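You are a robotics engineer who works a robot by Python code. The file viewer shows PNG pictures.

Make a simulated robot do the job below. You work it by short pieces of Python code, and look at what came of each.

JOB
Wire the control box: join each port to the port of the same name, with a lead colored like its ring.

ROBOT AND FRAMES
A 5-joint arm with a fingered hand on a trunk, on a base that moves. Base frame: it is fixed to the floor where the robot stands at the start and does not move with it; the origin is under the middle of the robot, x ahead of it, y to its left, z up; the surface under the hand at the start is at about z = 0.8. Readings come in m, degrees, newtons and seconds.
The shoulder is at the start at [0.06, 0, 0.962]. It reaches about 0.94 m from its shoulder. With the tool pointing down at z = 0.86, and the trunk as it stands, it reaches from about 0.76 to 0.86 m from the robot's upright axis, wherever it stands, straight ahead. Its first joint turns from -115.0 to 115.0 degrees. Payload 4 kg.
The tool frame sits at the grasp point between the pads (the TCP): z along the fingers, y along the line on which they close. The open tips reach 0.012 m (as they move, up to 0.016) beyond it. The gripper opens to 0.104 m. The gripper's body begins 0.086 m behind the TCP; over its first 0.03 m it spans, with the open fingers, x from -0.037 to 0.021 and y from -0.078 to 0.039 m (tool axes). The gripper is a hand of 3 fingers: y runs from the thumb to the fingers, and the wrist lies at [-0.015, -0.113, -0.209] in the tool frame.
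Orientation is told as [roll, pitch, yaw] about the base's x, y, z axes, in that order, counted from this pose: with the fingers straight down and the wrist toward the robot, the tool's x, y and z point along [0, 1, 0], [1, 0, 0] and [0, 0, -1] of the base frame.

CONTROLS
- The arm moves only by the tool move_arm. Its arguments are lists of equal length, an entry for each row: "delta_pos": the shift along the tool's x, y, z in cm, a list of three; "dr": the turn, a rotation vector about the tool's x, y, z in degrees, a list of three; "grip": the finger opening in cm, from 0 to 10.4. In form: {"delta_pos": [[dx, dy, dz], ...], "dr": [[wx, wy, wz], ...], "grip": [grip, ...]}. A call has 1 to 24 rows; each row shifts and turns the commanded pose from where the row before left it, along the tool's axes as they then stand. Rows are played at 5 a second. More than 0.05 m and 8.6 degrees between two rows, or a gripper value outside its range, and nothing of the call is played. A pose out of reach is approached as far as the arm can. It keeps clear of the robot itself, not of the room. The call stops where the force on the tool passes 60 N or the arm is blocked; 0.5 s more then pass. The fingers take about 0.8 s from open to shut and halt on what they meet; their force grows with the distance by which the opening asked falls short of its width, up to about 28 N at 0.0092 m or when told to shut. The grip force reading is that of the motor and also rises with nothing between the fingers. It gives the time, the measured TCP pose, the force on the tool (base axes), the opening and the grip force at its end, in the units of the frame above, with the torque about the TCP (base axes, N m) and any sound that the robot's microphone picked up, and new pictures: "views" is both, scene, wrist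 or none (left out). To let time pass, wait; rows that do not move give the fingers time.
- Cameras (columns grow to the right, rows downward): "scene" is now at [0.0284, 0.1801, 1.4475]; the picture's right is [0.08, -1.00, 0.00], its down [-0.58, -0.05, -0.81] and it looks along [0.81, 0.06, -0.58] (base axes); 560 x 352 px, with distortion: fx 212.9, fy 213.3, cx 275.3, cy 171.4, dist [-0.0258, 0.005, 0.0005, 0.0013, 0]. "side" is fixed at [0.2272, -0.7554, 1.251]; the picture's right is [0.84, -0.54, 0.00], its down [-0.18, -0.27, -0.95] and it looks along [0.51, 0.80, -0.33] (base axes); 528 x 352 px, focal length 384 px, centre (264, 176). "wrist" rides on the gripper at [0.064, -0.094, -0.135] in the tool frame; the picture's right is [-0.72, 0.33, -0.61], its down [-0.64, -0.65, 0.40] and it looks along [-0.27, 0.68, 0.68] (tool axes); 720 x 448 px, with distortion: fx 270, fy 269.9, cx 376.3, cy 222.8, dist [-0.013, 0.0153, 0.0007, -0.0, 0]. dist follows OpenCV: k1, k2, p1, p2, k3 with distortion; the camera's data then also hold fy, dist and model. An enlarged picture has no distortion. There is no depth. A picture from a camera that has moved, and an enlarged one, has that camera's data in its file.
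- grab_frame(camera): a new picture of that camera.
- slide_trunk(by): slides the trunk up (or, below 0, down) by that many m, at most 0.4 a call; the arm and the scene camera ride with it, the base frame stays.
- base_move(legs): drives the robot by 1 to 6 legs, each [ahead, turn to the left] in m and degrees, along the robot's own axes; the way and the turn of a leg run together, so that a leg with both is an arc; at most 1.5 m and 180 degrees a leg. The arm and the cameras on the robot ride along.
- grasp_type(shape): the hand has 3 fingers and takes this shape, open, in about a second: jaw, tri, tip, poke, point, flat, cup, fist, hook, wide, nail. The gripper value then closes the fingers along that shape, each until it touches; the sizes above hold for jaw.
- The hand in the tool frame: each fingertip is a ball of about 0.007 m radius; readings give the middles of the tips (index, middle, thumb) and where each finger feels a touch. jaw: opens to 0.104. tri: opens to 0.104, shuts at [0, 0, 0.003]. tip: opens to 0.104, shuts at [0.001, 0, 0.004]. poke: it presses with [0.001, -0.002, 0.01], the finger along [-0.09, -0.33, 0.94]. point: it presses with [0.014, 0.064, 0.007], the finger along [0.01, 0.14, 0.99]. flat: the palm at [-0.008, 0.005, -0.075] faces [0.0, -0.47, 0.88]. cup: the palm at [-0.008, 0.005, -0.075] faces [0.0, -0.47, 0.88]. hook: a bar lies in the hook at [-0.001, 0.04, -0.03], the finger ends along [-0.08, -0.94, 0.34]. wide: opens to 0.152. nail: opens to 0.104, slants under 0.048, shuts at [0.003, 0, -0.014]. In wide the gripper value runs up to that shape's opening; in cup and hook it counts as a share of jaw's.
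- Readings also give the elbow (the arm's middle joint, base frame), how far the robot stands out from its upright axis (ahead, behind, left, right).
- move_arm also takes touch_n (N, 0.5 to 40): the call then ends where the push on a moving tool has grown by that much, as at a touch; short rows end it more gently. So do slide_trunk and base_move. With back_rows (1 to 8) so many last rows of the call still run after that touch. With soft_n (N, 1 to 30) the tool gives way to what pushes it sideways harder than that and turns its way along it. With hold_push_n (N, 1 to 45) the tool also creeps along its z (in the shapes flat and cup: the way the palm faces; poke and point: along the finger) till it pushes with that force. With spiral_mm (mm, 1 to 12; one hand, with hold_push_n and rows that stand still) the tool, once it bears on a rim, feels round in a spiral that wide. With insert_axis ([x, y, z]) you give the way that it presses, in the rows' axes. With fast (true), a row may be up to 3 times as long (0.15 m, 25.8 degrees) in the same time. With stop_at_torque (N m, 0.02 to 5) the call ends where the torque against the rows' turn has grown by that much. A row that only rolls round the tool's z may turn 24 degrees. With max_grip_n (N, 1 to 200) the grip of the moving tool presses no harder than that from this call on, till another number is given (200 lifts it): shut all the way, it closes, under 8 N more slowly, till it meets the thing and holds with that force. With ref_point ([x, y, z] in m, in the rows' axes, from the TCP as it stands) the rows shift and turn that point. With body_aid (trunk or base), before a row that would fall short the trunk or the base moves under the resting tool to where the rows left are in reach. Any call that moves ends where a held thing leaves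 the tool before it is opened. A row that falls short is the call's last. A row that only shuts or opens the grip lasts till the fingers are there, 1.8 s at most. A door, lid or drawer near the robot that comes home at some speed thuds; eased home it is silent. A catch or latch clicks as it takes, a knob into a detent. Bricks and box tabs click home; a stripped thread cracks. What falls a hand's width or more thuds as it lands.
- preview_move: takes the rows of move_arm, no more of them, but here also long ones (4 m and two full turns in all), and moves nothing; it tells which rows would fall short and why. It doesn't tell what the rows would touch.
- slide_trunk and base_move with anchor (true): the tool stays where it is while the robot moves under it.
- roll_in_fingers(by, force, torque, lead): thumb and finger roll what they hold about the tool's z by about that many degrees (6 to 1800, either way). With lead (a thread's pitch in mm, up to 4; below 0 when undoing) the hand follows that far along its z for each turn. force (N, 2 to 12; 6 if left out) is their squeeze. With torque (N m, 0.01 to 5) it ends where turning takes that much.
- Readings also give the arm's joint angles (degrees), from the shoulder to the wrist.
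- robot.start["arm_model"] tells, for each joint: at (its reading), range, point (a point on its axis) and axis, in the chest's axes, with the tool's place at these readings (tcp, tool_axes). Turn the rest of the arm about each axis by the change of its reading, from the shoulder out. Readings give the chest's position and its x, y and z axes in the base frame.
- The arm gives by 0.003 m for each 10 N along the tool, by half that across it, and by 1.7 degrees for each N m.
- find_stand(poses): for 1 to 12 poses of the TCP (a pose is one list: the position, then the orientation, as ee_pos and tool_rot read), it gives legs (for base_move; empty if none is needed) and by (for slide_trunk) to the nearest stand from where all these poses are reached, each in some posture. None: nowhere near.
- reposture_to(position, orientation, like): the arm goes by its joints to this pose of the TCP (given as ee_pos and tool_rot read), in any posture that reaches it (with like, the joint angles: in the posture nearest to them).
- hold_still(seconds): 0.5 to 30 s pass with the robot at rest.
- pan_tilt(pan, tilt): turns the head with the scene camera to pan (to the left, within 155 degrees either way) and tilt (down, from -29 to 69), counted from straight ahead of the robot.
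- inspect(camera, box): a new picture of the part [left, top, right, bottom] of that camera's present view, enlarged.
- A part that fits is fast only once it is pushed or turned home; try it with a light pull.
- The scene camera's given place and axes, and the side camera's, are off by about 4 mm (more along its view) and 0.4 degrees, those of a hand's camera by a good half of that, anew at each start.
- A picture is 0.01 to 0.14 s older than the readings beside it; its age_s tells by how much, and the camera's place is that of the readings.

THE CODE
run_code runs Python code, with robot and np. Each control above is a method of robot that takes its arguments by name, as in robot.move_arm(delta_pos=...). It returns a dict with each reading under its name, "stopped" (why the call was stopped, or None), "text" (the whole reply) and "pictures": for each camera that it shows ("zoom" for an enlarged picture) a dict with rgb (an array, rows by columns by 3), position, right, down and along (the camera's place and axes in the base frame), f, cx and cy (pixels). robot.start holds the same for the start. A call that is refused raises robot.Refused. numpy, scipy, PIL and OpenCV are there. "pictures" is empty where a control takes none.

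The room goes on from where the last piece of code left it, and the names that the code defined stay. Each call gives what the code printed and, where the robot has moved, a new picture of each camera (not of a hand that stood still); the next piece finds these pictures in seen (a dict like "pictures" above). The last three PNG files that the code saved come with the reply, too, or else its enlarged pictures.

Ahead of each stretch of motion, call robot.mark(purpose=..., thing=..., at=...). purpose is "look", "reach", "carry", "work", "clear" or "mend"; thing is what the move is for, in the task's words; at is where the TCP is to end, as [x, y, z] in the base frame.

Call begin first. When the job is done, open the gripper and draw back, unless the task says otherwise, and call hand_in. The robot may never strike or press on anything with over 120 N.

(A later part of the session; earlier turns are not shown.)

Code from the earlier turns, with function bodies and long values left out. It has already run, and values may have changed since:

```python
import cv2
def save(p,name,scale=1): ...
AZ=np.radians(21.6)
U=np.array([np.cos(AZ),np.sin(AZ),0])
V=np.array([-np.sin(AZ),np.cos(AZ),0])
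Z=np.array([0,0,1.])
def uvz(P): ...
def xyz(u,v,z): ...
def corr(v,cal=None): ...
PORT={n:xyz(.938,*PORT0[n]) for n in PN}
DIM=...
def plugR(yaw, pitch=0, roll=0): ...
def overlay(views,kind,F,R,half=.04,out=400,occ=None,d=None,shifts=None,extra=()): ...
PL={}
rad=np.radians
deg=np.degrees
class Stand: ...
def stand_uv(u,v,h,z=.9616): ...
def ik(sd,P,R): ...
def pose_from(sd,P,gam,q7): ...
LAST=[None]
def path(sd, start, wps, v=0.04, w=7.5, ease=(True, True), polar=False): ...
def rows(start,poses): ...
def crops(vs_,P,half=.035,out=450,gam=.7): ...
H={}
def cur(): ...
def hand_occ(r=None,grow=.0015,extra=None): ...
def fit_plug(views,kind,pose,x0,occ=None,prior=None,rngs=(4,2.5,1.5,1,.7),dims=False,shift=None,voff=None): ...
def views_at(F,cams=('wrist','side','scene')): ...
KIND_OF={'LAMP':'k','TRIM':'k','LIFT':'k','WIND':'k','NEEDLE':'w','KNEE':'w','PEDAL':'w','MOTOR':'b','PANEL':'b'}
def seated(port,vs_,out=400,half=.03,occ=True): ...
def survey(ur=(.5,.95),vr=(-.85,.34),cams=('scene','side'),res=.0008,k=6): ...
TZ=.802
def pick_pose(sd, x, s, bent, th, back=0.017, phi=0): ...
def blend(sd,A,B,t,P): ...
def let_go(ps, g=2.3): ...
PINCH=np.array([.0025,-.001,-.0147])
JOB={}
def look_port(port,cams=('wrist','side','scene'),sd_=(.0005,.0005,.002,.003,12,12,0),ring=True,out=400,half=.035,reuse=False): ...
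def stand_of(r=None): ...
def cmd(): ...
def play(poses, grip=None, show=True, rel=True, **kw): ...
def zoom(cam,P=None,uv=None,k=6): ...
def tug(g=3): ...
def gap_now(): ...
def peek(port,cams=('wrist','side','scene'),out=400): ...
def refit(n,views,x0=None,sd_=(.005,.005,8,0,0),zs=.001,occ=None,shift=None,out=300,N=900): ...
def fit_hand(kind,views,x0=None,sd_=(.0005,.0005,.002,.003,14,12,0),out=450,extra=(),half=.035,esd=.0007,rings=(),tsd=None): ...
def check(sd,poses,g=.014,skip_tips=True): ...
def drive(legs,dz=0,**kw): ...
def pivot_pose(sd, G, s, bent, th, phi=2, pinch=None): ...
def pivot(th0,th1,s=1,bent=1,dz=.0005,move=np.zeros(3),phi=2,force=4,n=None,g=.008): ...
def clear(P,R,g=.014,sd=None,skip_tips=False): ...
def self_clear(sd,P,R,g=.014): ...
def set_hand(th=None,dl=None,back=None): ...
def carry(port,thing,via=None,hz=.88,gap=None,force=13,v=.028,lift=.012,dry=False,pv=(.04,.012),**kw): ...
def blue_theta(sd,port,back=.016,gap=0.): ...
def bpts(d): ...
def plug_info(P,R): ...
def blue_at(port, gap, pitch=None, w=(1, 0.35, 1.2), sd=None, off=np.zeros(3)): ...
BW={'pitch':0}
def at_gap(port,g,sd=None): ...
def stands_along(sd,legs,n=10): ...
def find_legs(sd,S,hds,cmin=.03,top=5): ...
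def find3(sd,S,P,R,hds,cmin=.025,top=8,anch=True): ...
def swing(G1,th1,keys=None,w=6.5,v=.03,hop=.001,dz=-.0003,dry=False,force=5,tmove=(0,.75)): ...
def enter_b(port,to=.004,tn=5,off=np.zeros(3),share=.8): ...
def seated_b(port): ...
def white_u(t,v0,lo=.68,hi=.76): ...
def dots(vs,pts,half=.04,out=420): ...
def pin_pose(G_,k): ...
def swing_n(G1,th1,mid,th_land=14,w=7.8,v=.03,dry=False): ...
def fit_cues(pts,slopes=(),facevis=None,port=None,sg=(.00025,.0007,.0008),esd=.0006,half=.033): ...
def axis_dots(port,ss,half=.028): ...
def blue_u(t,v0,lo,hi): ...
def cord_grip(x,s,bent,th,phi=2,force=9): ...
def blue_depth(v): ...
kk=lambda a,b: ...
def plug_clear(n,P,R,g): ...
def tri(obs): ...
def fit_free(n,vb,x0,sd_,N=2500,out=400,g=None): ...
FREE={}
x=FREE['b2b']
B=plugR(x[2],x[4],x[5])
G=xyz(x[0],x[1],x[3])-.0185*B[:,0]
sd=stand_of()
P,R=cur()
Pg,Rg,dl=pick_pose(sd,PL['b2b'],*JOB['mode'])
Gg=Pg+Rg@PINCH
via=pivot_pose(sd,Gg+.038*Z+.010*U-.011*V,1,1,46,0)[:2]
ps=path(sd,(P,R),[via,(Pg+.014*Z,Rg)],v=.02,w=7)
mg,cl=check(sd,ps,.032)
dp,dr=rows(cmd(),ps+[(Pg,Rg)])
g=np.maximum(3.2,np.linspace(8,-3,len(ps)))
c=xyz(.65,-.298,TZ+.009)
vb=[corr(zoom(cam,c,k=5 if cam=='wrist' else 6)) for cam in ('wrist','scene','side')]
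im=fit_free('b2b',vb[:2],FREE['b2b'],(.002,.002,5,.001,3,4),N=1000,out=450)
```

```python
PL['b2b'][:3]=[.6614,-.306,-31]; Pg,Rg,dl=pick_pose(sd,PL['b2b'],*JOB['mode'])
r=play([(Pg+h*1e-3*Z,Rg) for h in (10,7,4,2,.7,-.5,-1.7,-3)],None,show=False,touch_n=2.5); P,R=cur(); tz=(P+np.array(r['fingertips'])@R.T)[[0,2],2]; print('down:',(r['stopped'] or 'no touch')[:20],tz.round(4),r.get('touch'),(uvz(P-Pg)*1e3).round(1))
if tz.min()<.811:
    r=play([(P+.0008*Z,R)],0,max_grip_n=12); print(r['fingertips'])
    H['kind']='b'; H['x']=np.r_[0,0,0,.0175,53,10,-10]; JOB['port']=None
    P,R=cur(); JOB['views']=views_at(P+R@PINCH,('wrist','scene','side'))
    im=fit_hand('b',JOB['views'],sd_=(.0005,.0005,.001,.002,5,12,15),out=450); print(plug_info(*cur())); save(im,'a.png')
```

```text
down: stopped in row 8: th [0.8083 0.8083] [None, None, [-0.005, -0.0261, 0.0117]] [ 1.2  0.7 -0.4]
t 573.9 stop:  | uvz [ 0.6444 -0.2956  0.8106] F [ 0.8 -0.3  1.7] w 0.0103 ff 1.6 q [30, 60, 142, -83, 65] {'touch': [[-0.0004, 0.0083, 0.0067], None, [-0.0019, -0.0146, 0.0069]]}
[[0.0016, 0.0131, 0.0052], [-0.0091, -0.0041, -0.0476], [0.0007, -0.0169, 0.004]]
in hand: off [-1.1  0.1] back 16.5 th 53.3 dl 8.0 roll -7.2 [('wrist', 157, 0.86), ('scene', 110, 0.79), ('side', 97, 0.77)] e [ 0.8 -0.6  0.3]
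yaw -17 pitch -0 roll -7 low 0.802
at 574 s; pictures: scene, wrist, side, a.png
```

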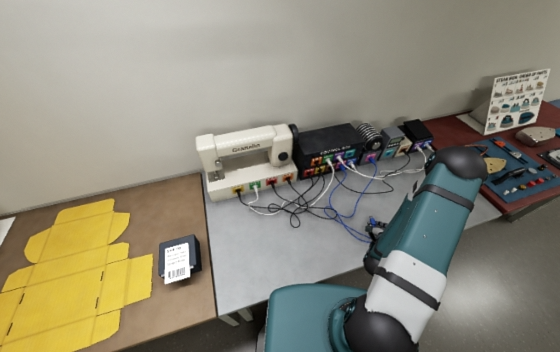

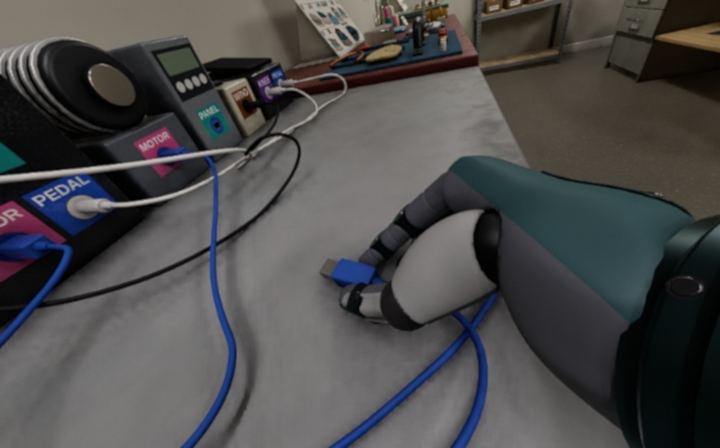

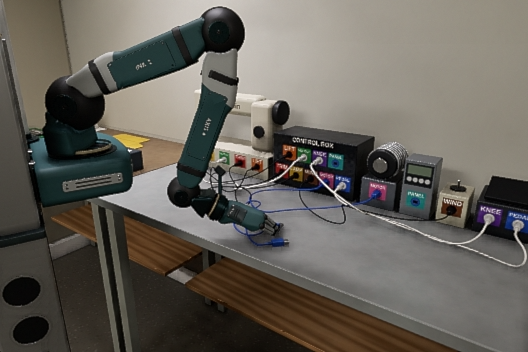

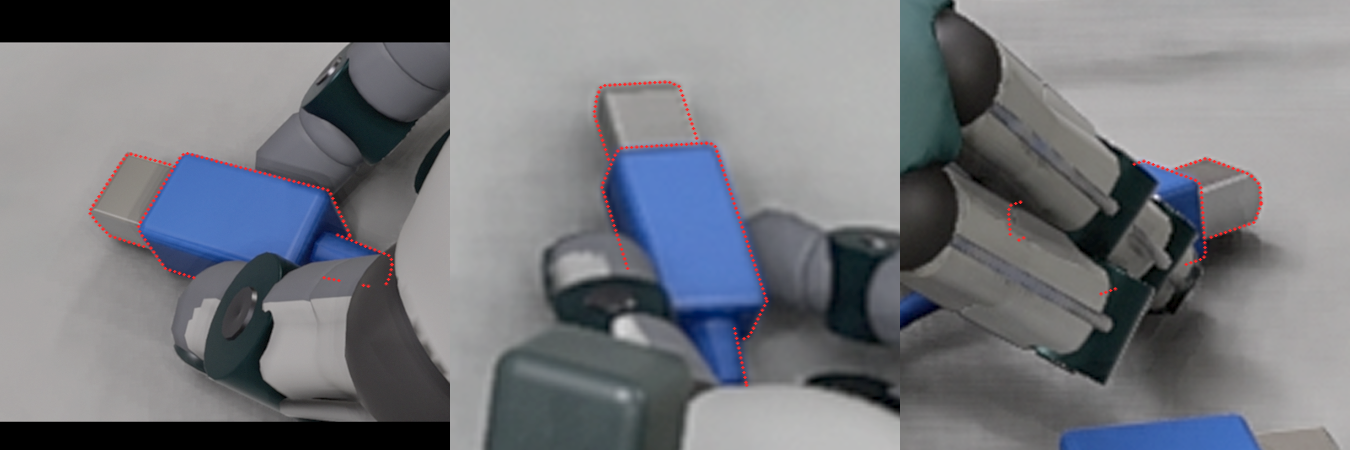

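```python
robot.mark(purpose='carry',thing='blue plug to the device PANEL port',at=blue_theta(sd,'dPANEL')[1].round(3).tolist())
r=pivot(53,40,dz=.0008,phi=0,force=10,g=.015,move=.004*U-.002*V); print(r['fingertips'])
H['x'][4:7]=[43,4,-3]; P,R=cur(); JOB['views']=views_at(P+R@PINCH,('wrist','scene','side'))
im=fit_hand('b',JOB['views'],sd_=(.0005,.0005,.001,.002,6,6,5),out=450); print(plug_info(*cur())); save(im,'a.png')
print(blue_at('dPANEL',.005)[2], blue_at('dPANEL',.005,pitch=0)[2])
vs,ts2=survey(ur=(.7,.95),vr=(-.8,-.3),res=.0005,cams=('scene','side')); save(np.vstack(ts2),'b.png')
```

```text
rows 4 margin 4 clear (0.0055, 'table', 'thumb2') at row 0 body 0.027 end q [ 30.  50. 142. -65.  54.]
t 575.1 stop:  | uvz [ 0.6483 -0.298   0.8128] F [-1.1 -0.9  0.7] w 0.0103 ff 4.6 q [30, 50, 142, -65, 55] {'touch': [[0.0005, 0.0064, 0.0049], None, [-0.0002, -0.0101, 0.0017]]}
[[0.0006, 0.011, 0.0042], [-0.008, -0.0028, -0.0565], [0.0004, -0.0162, 0.0035]]
in hand: off [-1.2  0.8] back 16.9 th 43.7 dl 5.8 roll -4.2 [('wrist', 155, 0.75), ('scene', 12, 0.42), ('side', 74, 0.39)] e [ 0.2 -0.4 -0.4]
yaw -9 pitch -4 roll -4 low 0.803
[ -1.8852 -11.7803  -0.6465] [-7.8337 -0.0004 -2.9473]
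at 575 s; pictures: scene, wrist, side, a.png, b.png
```

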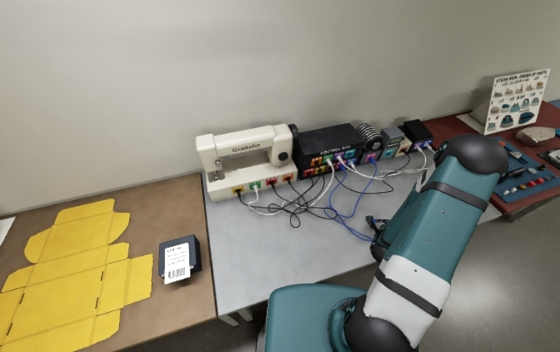

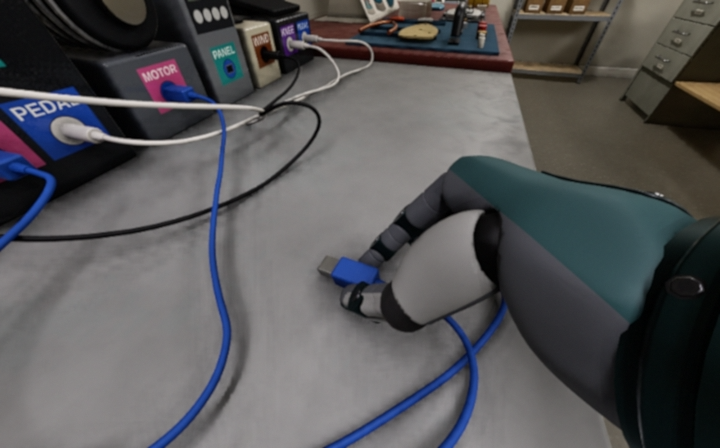

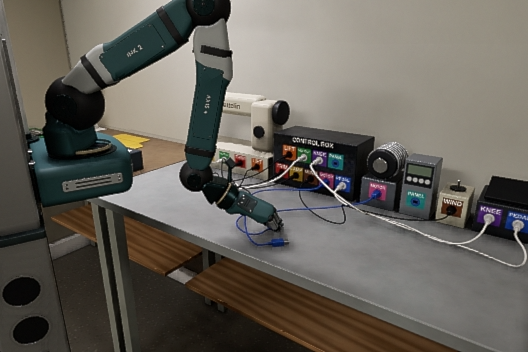

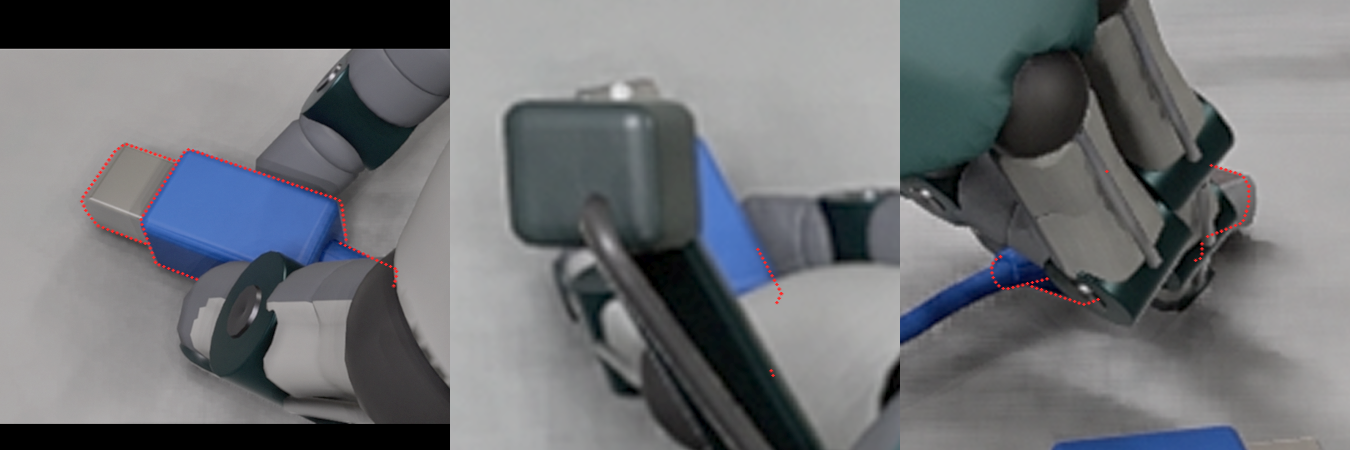

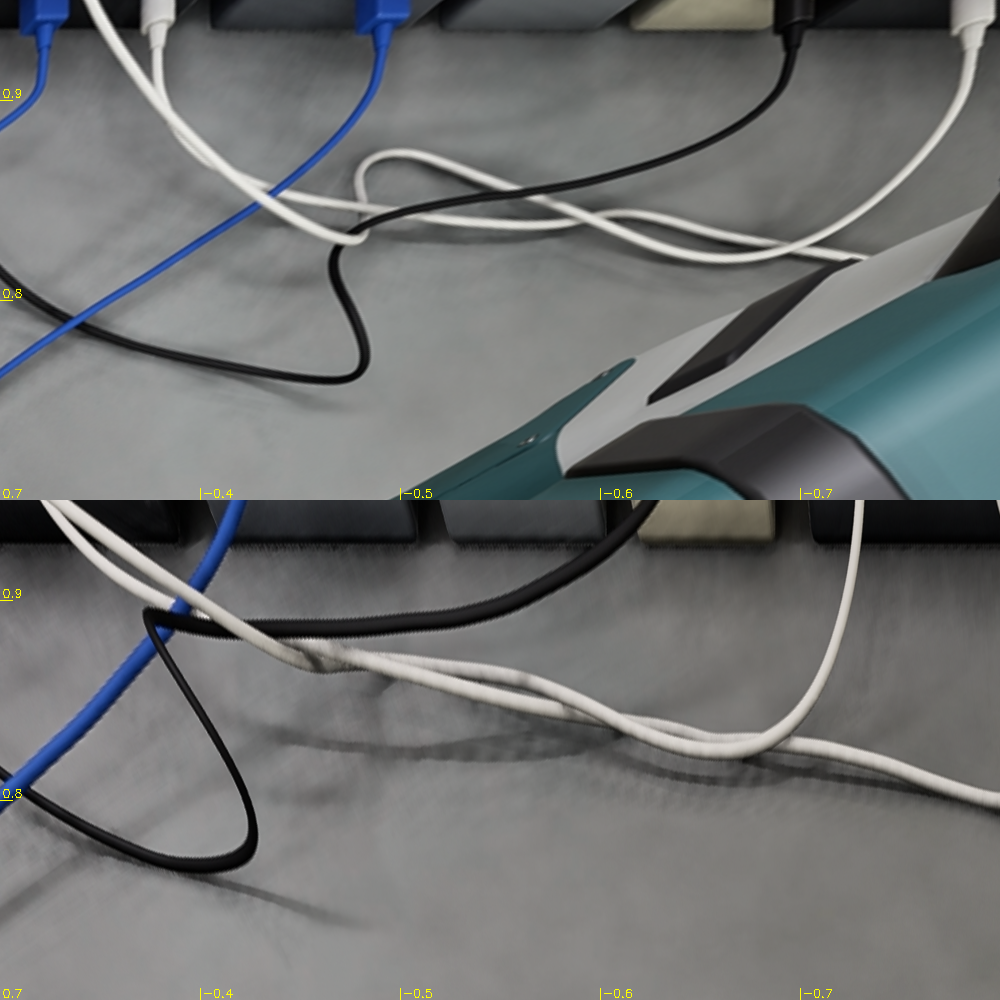

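```python
r=pivot(40,34.5,dz=0,phi=0,force=12,g=.015)
H['x'][4:7]=[38.5,5,-3.5]; set_hand(); BW['pitch']=-1; print(blue_at('dPANEL',.005,pitch=-1)[2])
im=carry('dPANEL','blue plug to the device PANEL port',via=[(xyz(.675,-.335,.862),.2),(xyz(.735,-.43,.888),.55),(xyz(.815,-.53,.882),.9)],lift=0,force=25,pv=(.025,.012),gap=.024,sd_=(.0005,.0005,.001,.002,6,6,4)); save(im,'a.png'); print(LAST[0]['fingertips'])
```

```text
rows 2 margin 5 clear (0.009, 'table', 'thumb2') at row 0 body 0.054 end q [ 30.  47. 142. -58.  49.]
t 575.8 stop:  | uvz [ 0.6482 -0.2989  0.8128] F [-0.5  0.5  0.4] w 0.0093 ff 5.5 q [30, 47, 142, -58, 49] {'touch': [[0.001, 0.0063, 0.0042], None, [0.0008, -0.0096, 0.0027]]}
[-3.9918 -1.0002 -1.6283]
seated: margin 57 (0.013, 'panel', 'index3')
rows 17 margin 5 clear (0.0185, 'table', 'thumb2') at row 0 body 0.064 end q [28. 68. 66. -3. 53.]
t 579.6 stop:  | uvz [ 0.8943 -0.561   0.8483] F [-0.3  0.4  0.5] w 0.0081 ff 11.5 q [28, 68, 65, -2, 53] {'touch': [[0.0015, 0.0054, 0.0052], None, [0.001, -0.0096, 0.0028]]}
ring off by mm [0.  1.5] quality 1.00; in hand: off [-0.9  0.4] back 17.4 th 44.9 dl 1.6 roll -1.6 [('wrist', 149, 0.7), ('side', 70, 0.7), ('scene', 60, 0.62)] e [ 0.4 -1.   0.5]
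tip-port uvz mm [-9.6  1.3 -2.9] face gap 22.4 yaw -1.1 pitch -7.5 roll -0.1
[[0.0009, 0.0097, 0.0042], [-0.008, -0.0019, -0.0591], [0.0012, -0.0147, 0.002]]
at 580 s; pictures: scene, wrist, side, a.png
```

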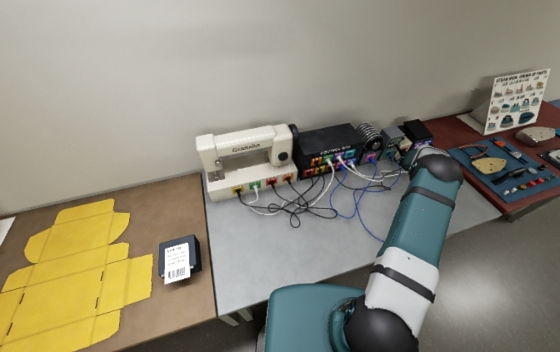

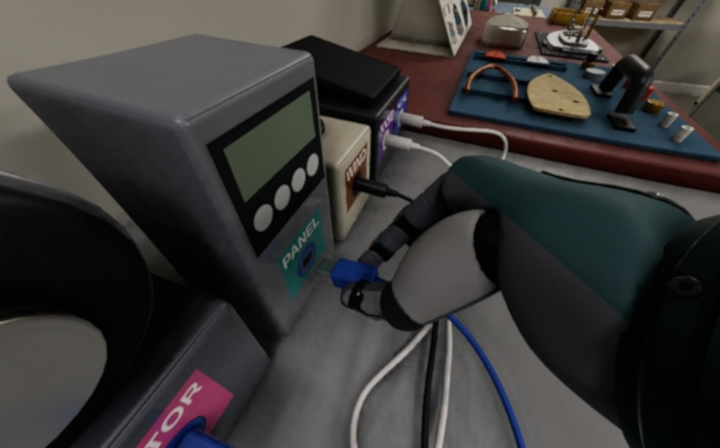

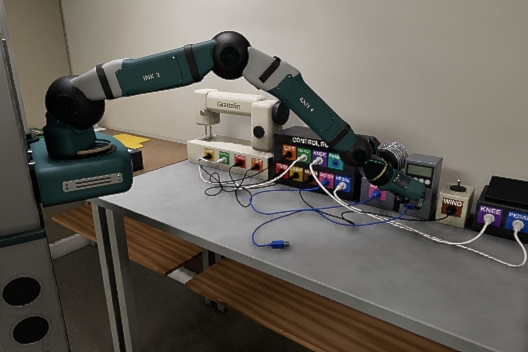

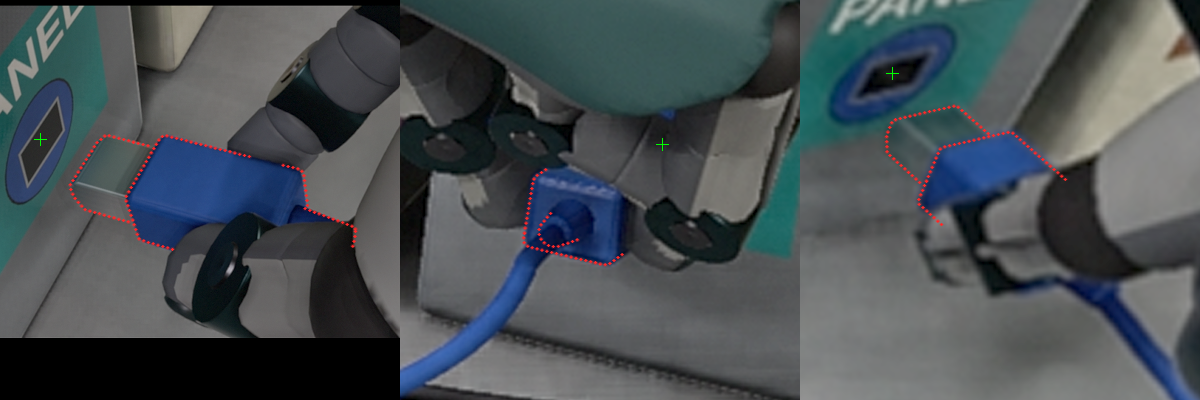

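```python
for pt in (0,-1,-2,-3): print(pt,blue_at('dPANEL',.013,pitch=pt)[2])
sd=stand_of(); BW['pitch']=-1.5
robot.mark(purpose='work',thing='push the plug into the device PANEL port',at=at_gap('dPANEL',.001)[0].round(3).tolist())
ps=path(sd,cur(),[at_gap('dPANEL',.0165)],v=.006,w=3); check(sd,ps,.008); r=play(ps,0)
im=look_port('dPANEL',sd_=(.0003,.0003,.0006,.001,3,3,2),out=480,half=.03); save(im,'a.png')
```

```text
0 [-4.225  -0.0002 -1.4021]
-1 [-3.8069 -1.0002 -1.2486]
-2 [-3.3698 -2.0002 -1.0915]
-3 [-2.913  -3.0002 -0.931 ]
rows 5 margin 74 clear (0.0317, 'panel', 'thumb2') at row 4 body 0.226 end q [ 27.  68.  68. -10.  58.]
t 581.2 stop:  | uvz [ 0.8994 -0.5609  0.848 ] F [ 0.1  0.1 -0.1] w 0.0078 ff 10.5 q [27, 68, 68, -10, 58] {'touch': [[0.0008, 0.0064, 0.005], None, [0.0011, -0.0095, 0.0032]]}
ring off by mm [0.9 0.6] quality 0.83; in hand: off [-1.   0.5] back 17.2 th 44.3 dl 0.6 roll -0.8 [('wrist', 147, 0.84), ('side', 62, 0.58), ('scene', 66, 0.73)] e [ 1.  -0.5  0. ]
tip-port uvz mm [-3.3  0.6 -0.1] face gap 16.3 yaw -2.8 pitch -1.0 roll -0.5
at 581 s; pictures: scene, wrist, side, a.png
```

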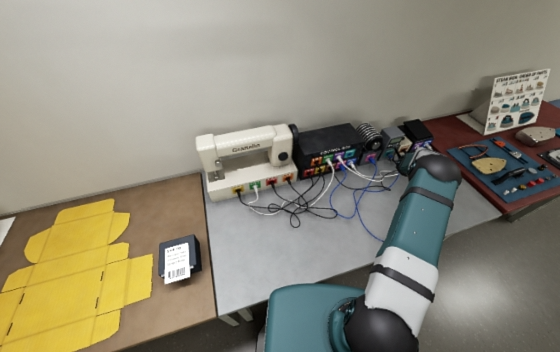

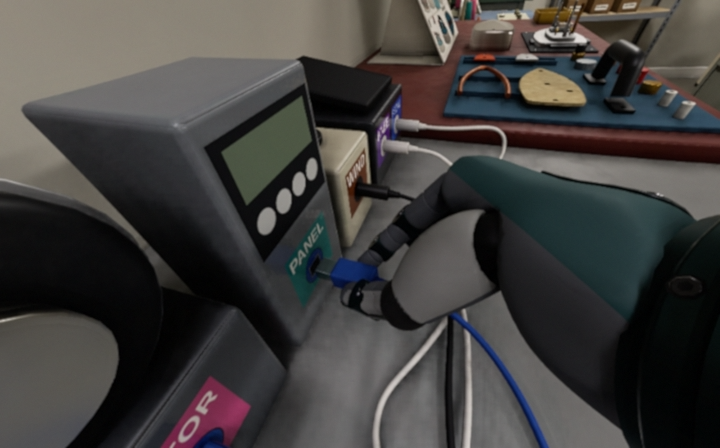

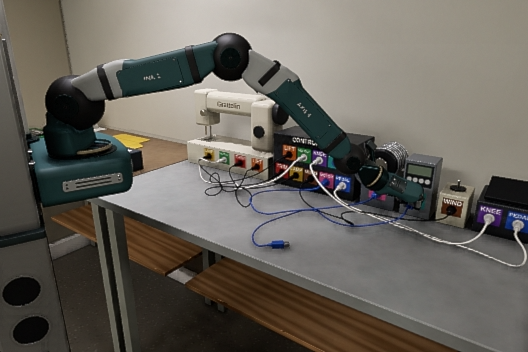

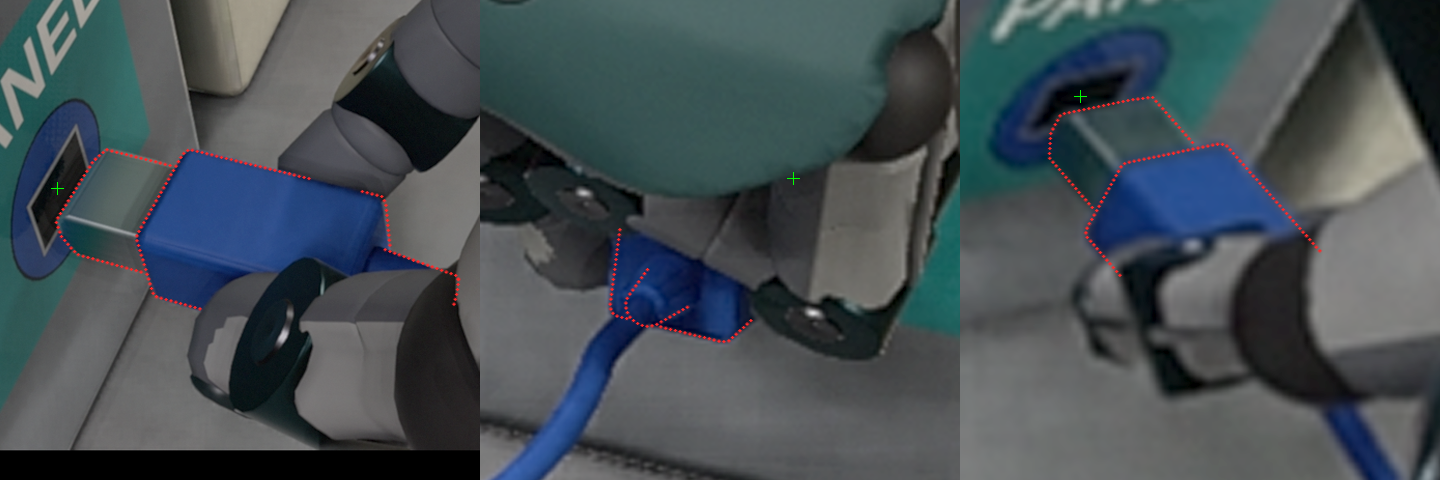

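```python
BW['pitch']=-1; r=enter_b('dPANEL'); im=peek('dPANEL',cams=('wrist','scene'),out=600); save(im,'a.png')
```

```text
pinch off axis [0.  1.3 0.5]
t 583.1 stop: stopped in row 7: the force on the tool changed by as much as was aske | uvz [ 0.9052 -0.5615  0.8478] F [-2.8  0.7 -0.3] w 0.0074 ff 22.5 q [27, 69, 66, -10, 58] {'touch': [[0.0009, 0.0052, 0.004], None, [0.0011, -0.0098, 0.003]]}
gap by the hand 10.5 mm [[0.0006, 0.0097, 0.0042], [-0.008, -0.0019, -0.0591], [0.0009, -0.0147, 0.0031]]
at 583 s; pictures: scene, wrist, side, a.png
```

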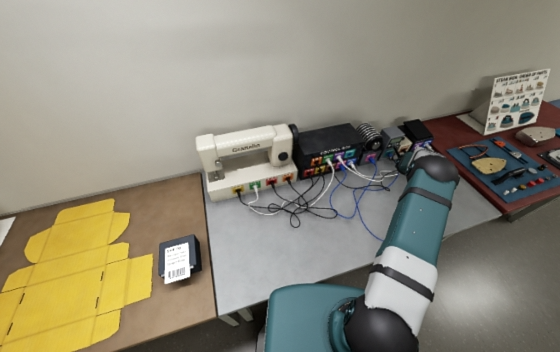

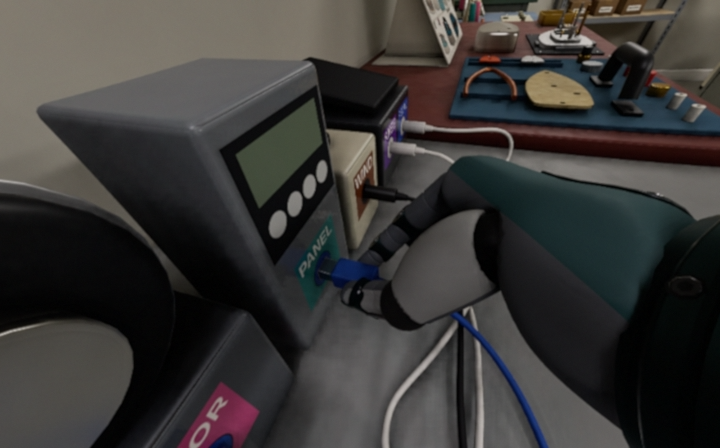

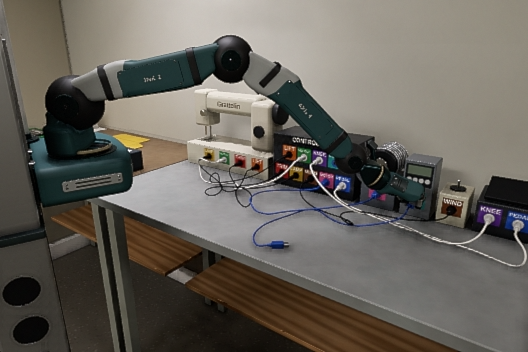

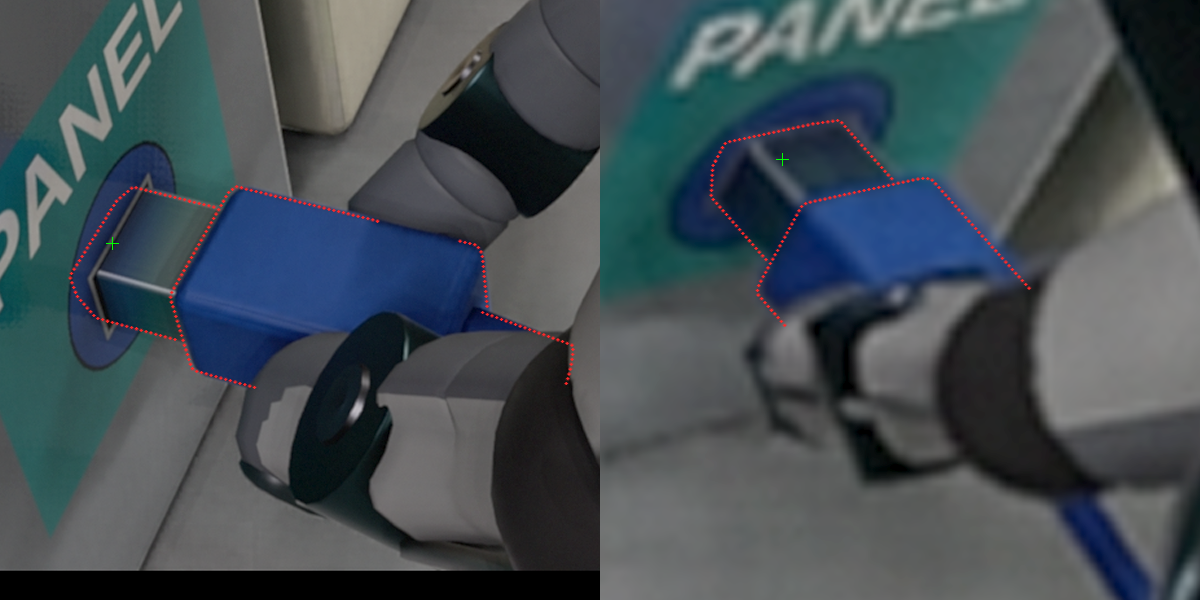

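```python
def press_b(port,off,extra=.007,force=26):
    Pc,Rc=cmd(); g=-(Pc+cur()[1]@H['F']+H['e']-PORT[port])@U
    xs=[.001,.0024]+list(np.linspace(.004,g+extra,8)); ps=[(Pc+x*U+off*min(1,(i+1)/3),Rc) for i,x in enumerate(xs)]
    r=play(ps,0,rel=False,max_grip_n=force); print(r.get('heard'),r['fingertips'],'gap %.1f'%(gap_now()*1e3)); return r
r=press_b('dPANEL',-.001*V-.0003*Z)
if 'snap' in str(r.get('heard')): tug()
save(seated_b('dPANEL'),'a.png')
```

```text
t 585.5 stop:  | uvz [ 0.9174 -0.5628  0.8487] F [-13.4   1.4  -0.6] w 0.0074 ff 26.2 q [26, 71, 62, -7, 58] {'touch': [[0.0002, 0.0068, 0.0042], None, [0.0001, -0.009, 0.0034]], 'heard': 'snap'}
  err mm [-5.2  0.1  0.4] deg [0.49 0.19 0.36]
snap [[0.0006, 0.0097, 0.0042], [-0.008, -0.0019, -0.0591], [0.0, -0.0141, 0.0037]] gap -1.8
pull 2.4 N ff 3.5 None None moved 2.3
at 587 s; pictures: scene, wrist, side, a.png
```

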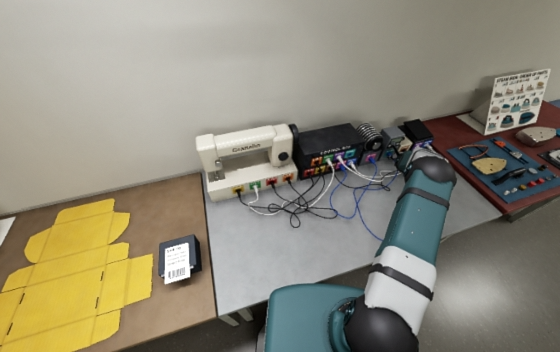

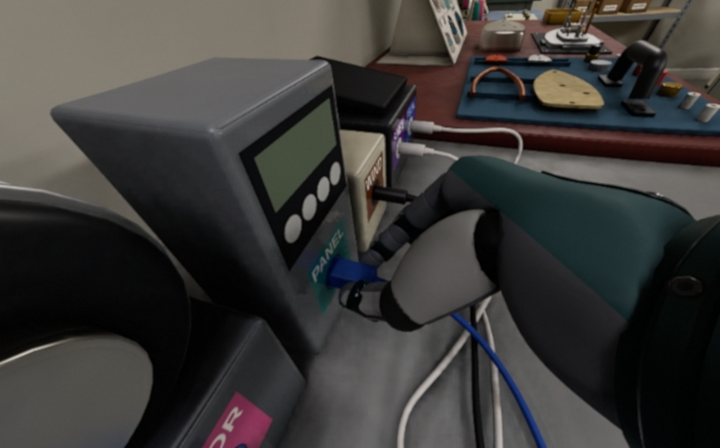

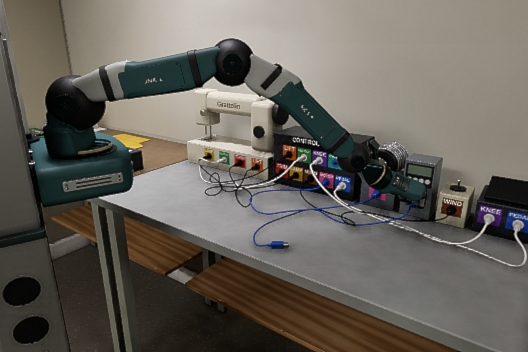

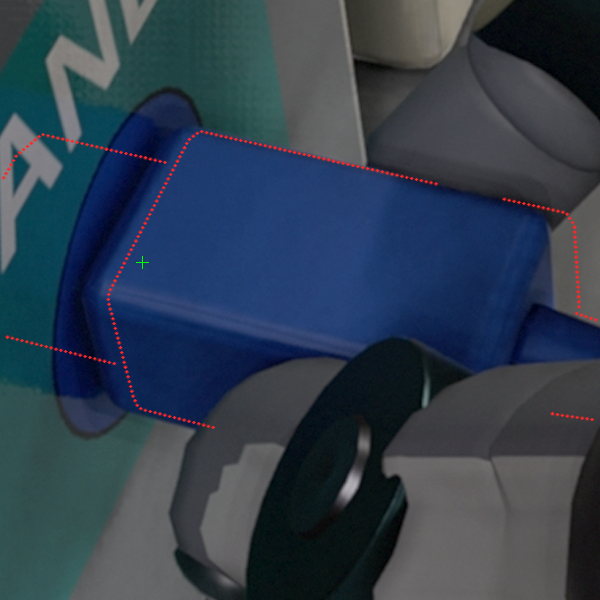

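```python
c=xyz(.595,-.35,TZ+.006); im2=refit('b2a',[corr(zoom('side',c,k=6))],sd_=(.012,.012,20,0,0),N=2500,out=400); 
vs,ts2=survey(ur=(.52,.95),vr=(-.7,-.05),res=.0007,cams=('side',)); save(np.hstack([ts2[0][:600],cv2.resize(im2,(600,600))]),'a.png')
sd=stand_of(); sLL=stand_uv(.235,.205,20.6,1.13)
Ph=xyz(.655,-.23,.89); Rh=pose_from(sLL,Ph,0,62); print(ik(sd,Ph,Rh)['q'].round(),ik(sLL,Ph,Rh)['q'].round())
for S in ((.291,.227),(.27,.24)):
    print(S); res=find3(sd,np.array(S),Ph,Rh,[-50,-40,-30,-20,-10,0,10,20,30,40],top=6)
    s_=Stand(xyz(*S,0)[:2]-.06*np.array([np.cos(AZ),np.sin(AZ)]),deg(AZ),1.13); o=blue_theta(s_,'cPANEL',back=.017); print('  theta',o[0],ik(s_,*o[1:])['mg'],ik(s_,*o[1:])['D'])
```

```text
b2a [  0.5901  -0.3646 -52.8465   0.8021   0.035 ] [('side', 204, 0.87)] moved [-11.2  -7.6]
[ 23.  25. 127.  28.  72.] [76. 50. 78. 51. 62.]
(0.291, 0.227)
(4.52, 0.03, 17, 40, [[-0.303, 0.0], [0.234, 62.293]])
(4.63, 0.03, 17, 40, [[-0.308, 10.0], [0.249, 52.293]])
(4.71, 0.03, 17, 40, [[-0.312, 20.0], [0.263, 42.293]])
(4.74, 0.03, 17, 40, [[-0.296, -10.0], [0.217, 72.293]])
(4.78, 0.029, 17, 40, [[-0.314, 30.0], [0.275, 32.293]])
(4.84, 0.029, 17, 40, [[-0.314, 40.0], [0.286, 22.293]])
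  theta 51.54825332332815 61.11619615894004 0.6368066417158408
(0.27, 0.24)
(5.05, 0.047, 15, 40, [[-0.312, -20.0], [0.197, 82.293]])
(5.19, 0.047, 18, 40, [[-0.299, -30.0], [0.172, 92.293]])
(5.23, 0.045, 12, 40, [[-0.357, 50.0], [0.322, 12.293]])
(5.28, 0.044, 18, 40, [[-0.356, 60.0], [0.332, 2.293]])
(5.31, 0.043, 18, 40, [[-0.283, -40.0], [0.144, 102.293]])
(5.41, 0.036, 18, 40, [[-0.266, -50.0], [0.115, 112.293]])
  theta 52.432267850187735 38.12767041165033 0.6597951674631305
at 587 s; pictures: a.png
```

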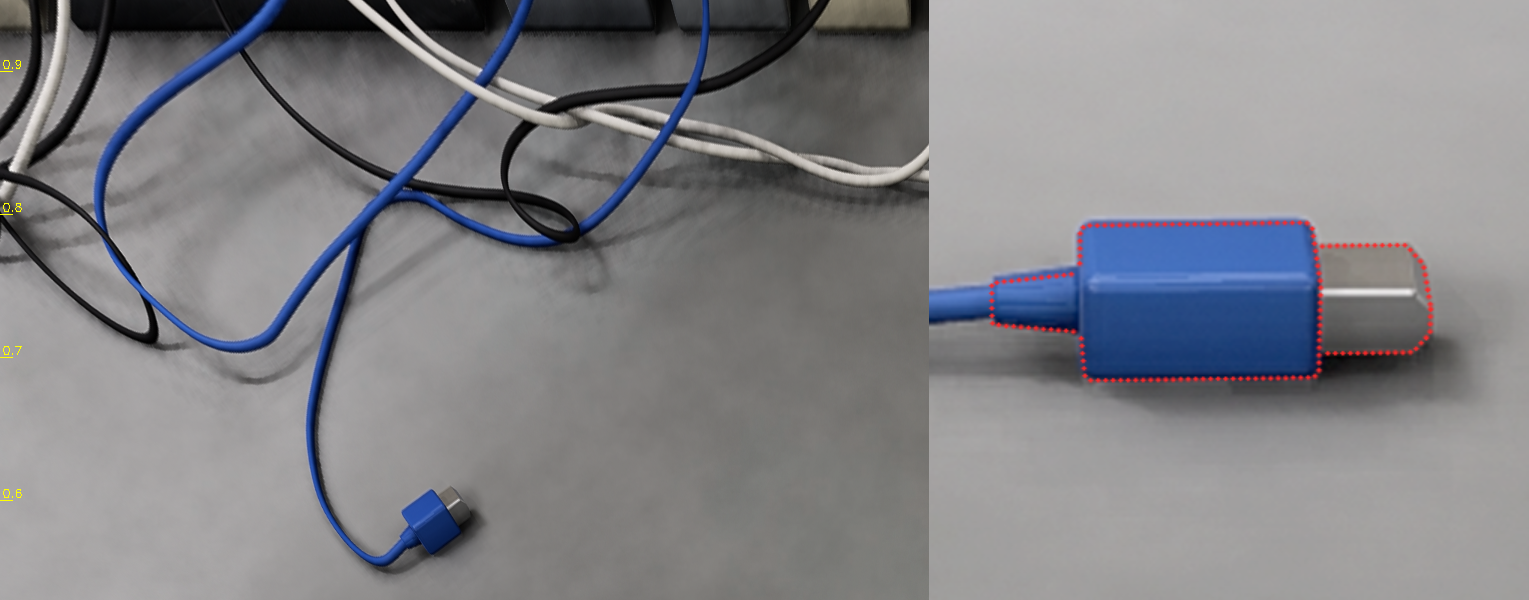

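```python
res=find3(sd,np.array([.287,.227]),Ph,Rh,[15,20,25,30],top=6)
L_=res[0][4]; ss=stands_along(sd,L_); s_=ss[-1]; print(min(self_clear(s,Ph,Rh) for s in ss),min(ik(s,Ph,Rh)['mg'] for s in ss))
for th in (52,56,60):
    o=pick_pose(s_,PL['b2a'],1,1,th,.017,0); print(th,'dl %.1f'%o[2],ik(s_,*o[:2])['q'].round(),'body %.3f'%self_clear(s_,*o[:2]),clear(*o[:2],.032,s_,True))
for p in ('cPANEL','cMOTOR'):
    o=blue_theta(s_,p,back=.017); print(p,round(o[0]),ik(s_,*o[1:])['q'].round(),round(ik(s_,*o[1:])['mg']),clear(*o[1:],.015,s_,True))
```

```text
(5.39, 0.039, 12, 25, [[-0.313, 0.0], [0.234, 67.293], [0.0, -20.0]])
(5.41, 0.037, 19, 30, [[-0.306, -40.0], [0.176, 92.293]])
(5.49, 0.037, 27, 30, [[-0.286, -50.0], [0.144, 102.293]])
(5.5, 0.038, 12, 25, [[-0.318, 10.0], [0.251, 57.293], [0.0, -20.0]])
(5.54, 0.03, 26, 30, [[-0.263, -60.0], [0.11, 112.293]])
(5.59, 0.038, 12, 25, [[-0.322, 20.0], [0.266, 47.293], [0.0, -20.0]])
0.15612344858899757 12.227506932702909
52 dl 30.0 [ 92.  61. 104. -46.  65.] body 0.158 (0.0044, 'table', 'thumb2')
56 dl 28.5 [ 92.  63. 105. -51.  68.] body 0.160 (0.0037, 'table', 'thumb2')
60 dl 27.3 [ 92.  64. 104. -55.  71.] body 0.161 (0.0029, 'table', 'thumb2')
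cPANEL 52 [69. 68. 60. -9. 65.] 43 (0.0136, 'cKNEE', 'thumb3')
cMOTOR 56 [ 67.  74.  62. -20.  68.] 45 (0.0047, 'cMOTOR', 'index3')
at 587 s; pictures: none, as the robot has not moved
```

```python
sd=stand_of(); P,R=cur(); w=[(P-.016*R[:,2]-.005*U+.001*Z,R),(P-.04*R[:,2]-.025*U+.008*Z,R)]
ps=path(sd,(P,R),w+[blend(sd,w[-1],(Ph,Rh),.45,xyz(.77,-.42,.915)),(Ph,Rh)],w=8); mg,cl=check(sd,ps,.024); print(clear(P,R,.024,sd,True)); assert mg>1 and cl>0
robot.mark(purpose='clear',thing='let go of the blue plug in the device PANEL port',at=Ph.round(3).tolist())
r=let_go(ps,2.4)
a=np.hstack([seated(p,views_at(PORT[p]-.015*U,('side',)),out=400) for p in ('cMOTOR','dMOTOR','dPANEL')]); save(a,'a.png')
```

```text
rows 14 margin 20 clear (0.0165, 'dPANEL', 'thumb2') at row 0 body 0.151 end q [ 23.  25. 127.  28.  72.]
(0.0086, 'dPANEL', 'thumb2')
t 590.6 stop:  | uvz [ 0.6555 -0.2305  0.8908] F [-0.5 -1.2 -0.9] w 0.0248 ff 0.0 q [23, 25, 127, 28, 72] {}
at 591 s; pictures: scene, wrist, side, a.png
```

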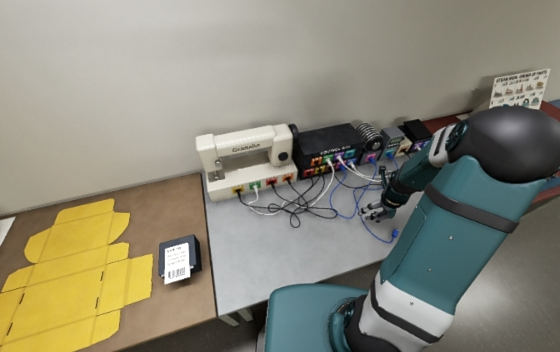

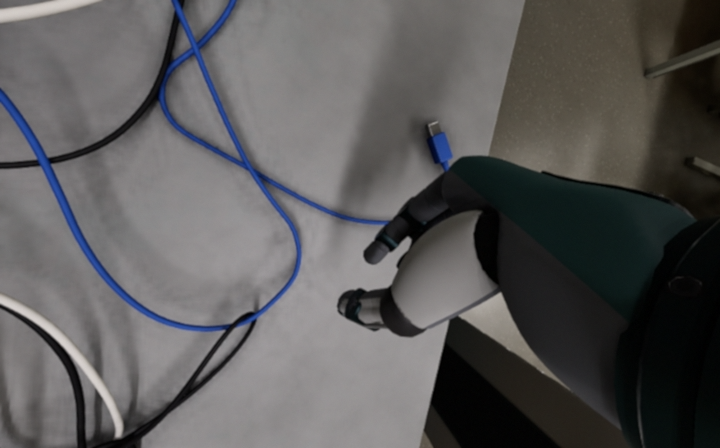

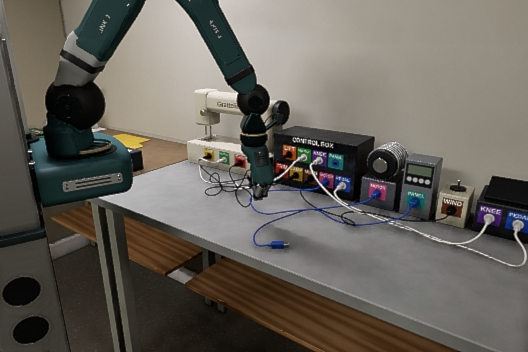

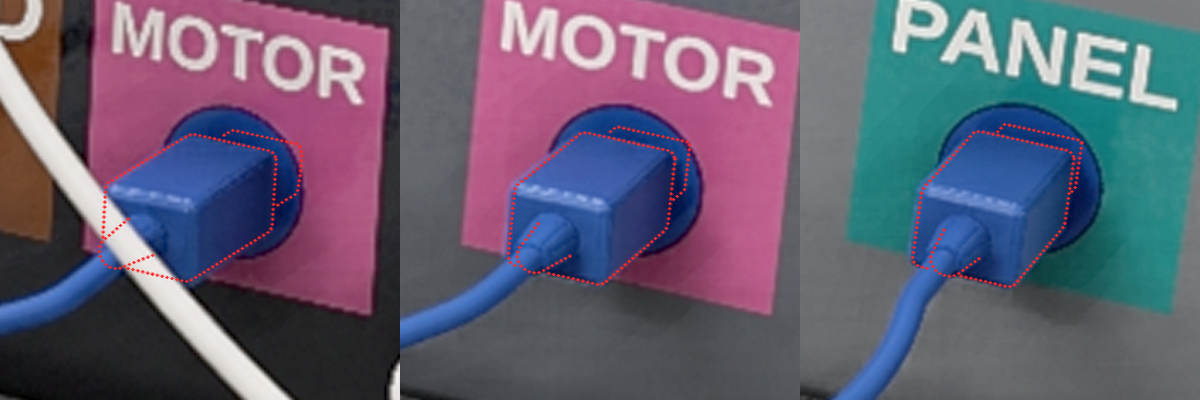

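```python
def gap_fit(port,cams=('scene','side'),out=330):
    kind=KIND_OF[port[1:]]; vs=views_at(PORT[port]-.015*U,cams); l=DIM[kind][3]
    pose=lambda x:(lambda B:(PORT[port]-x[0]*B[:,0],B))(plugR(x[1],x[2],0))
    x,q=fit_plug(vs,kind,pose,np.array([.0005,0,0.]),rngs=(2,1.5,1,.7),prior=lambda x:[x[1]/4,x[2]/4],shift=[.0003]*len(vs),occ=hand_occ(grow=.001))
    print(port,'gap %.1f yaw %.1f pitch %.1f'%(x[0]*1e3,x[1],x[2]),q,(x[3:]*1e3).round(1)); return overlay(vs,kind,*pose(x),out=out,half=.028,shifts=x[3:],extra=[PORT[port]])
save(np.vstack([gap_fit(p) for p in ('cMOTOR','dMOTOR','dPANEL')]),'a.png')
```

```text
cMOTOR gap 1.2 yaw 0.4 pitch 0.7 [('scene', 119, 0.54), ('side', 148, 0.29)] [-0.1  0.  -0.   0. ]
dMOTOR gap 0.6 yaw -0.6 pitch -0.0 [('scene', 116, 0.55), ('side', 159, 0.47)] [-0.1  0.1  0.1 -0.1]
dPANEL gap 0.6 yaw -0.2 pitch 0.1 [('scene', 116, 0.53), ('side', 163, 0.44)] [ 0.  -0.  -0.1 -0.1]
at 591 s; pictures: a.png
```

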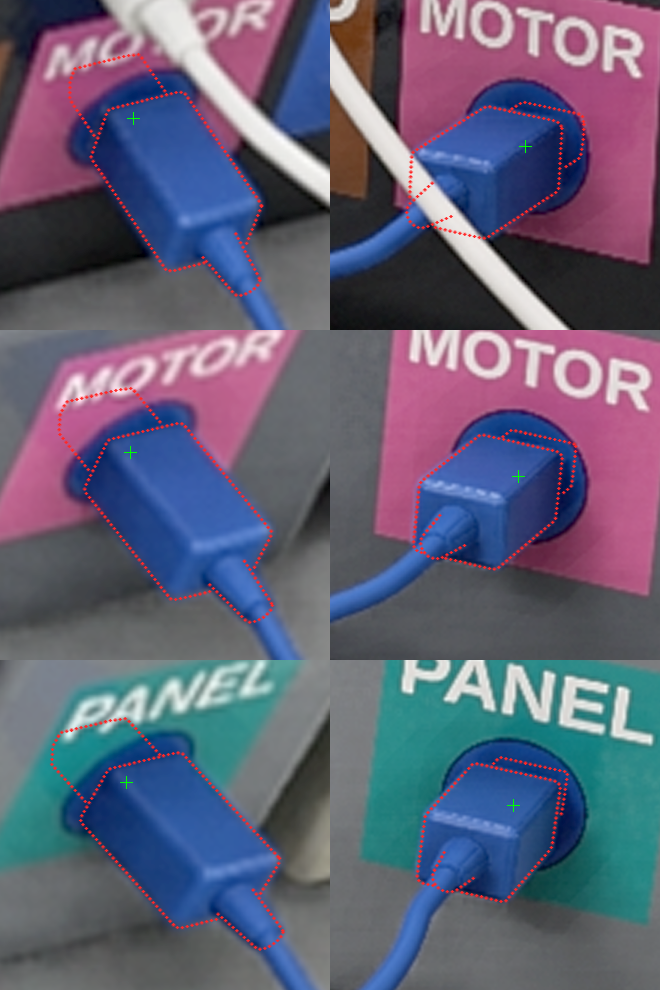

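```python
ims=[gap_fit(p,cams=('scene',),out=230) for p in ('dLAMP','dNEEDLE','dTRIM','dLIFT','cTRIM','cLIFT','cLAMP','cNEEDLE','cWIND','cKNEE','cPEDAL','dWIND')]
save(np.vstack([np.hstack(ims[:6]),np.hstack(ims[6:])]),'a.png')
robot.mark(purpose='reach',thing='last plug of the blue PANEL lead (bring the base to it)',at=Ph.round(3).tolist())
drive([[-0.306,-40.],[0.176,92.3]],anchor=True); print(LAST[0].get('stopped'),uvz(cur()[0]).round(3))
```

```text
dLAMP gap 0.5 yaw -0.2 pitch -0.8 [('scene', 97, 0.6)] [ 0. -0.]
dNEEDLE gap -0.1 yaw -1.9 pitch -0.1 [('scene', 100, 0.68)] [-0.2  0.1]
dTRIM gap -1.1 yaw 0.8 pitch 3.9 [('scene', 96, 0.58)] [-0.  0.]
dLIFT gap -0.3 yaw -0.8 pitch 0.7 [('scene', 93, 0.6)] [ 0. -0.]
cTRIM gap 0.5 yaw -2.0 pitch -0.6 [('scene', 91, 0.38)] [ 0. -0.]
cLIFT gap 0.8 yaw -2.6 pitch -0.8 [('scene', 94, 0.37)] [-0.1  0. ]
cLAMP gap 1.4 yaw -3.6 pitch -1.7 [('scene', 89, 0.52)] [ 0. -0.]
cNEEDLE gap 0.9 yaw -0.1 pitch 1.5 [('scene', 102, 0.44)] [ 0.1 -0.1]
cWIND gap 1.4 yaw -1.0 pitch -2.1 [('scene', 90, 0.4)] [-0.1  0.1]
cKNEE gap 1.4 yaw -0.5 pitch 0.6 [('scene', 100, 0.58)] [-0. -0.]
cPEDAL gap 1.8 yaw -2.5 pitch -3.5 [('scene', 94, 0.62)] [ 0.1 -0.1]
dWIND gap -0.6 yaw 0.5 pitch 1.6 [('scene', 93, 0.45)] [-0.  0.]
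end axis [0.234 0.197] heading 30 hand [[0.18, -0.19, 0.89], [0.66, 0.31, 0.89]] clear (0.0636, 'label', 'thumb0') leg 0.037 mast 0.205 plate 0.134
t 610.4 stop:  | uvz [ 0.6557 -0.2307  0.8907] F [0.4 0.3 0.5] w 0.0248 ff 0.1 q [84, 51, 76, 53, 63] {}
axis [0.232 0.199] heading 29.8 shoulder [0.284 0.229 1.129] out [0.286, 0.286, 0.326, 0.66]
None [ 0.656 -0.231  0.891]
at 610 s; pictures: scene, wrist, side, a.png
```

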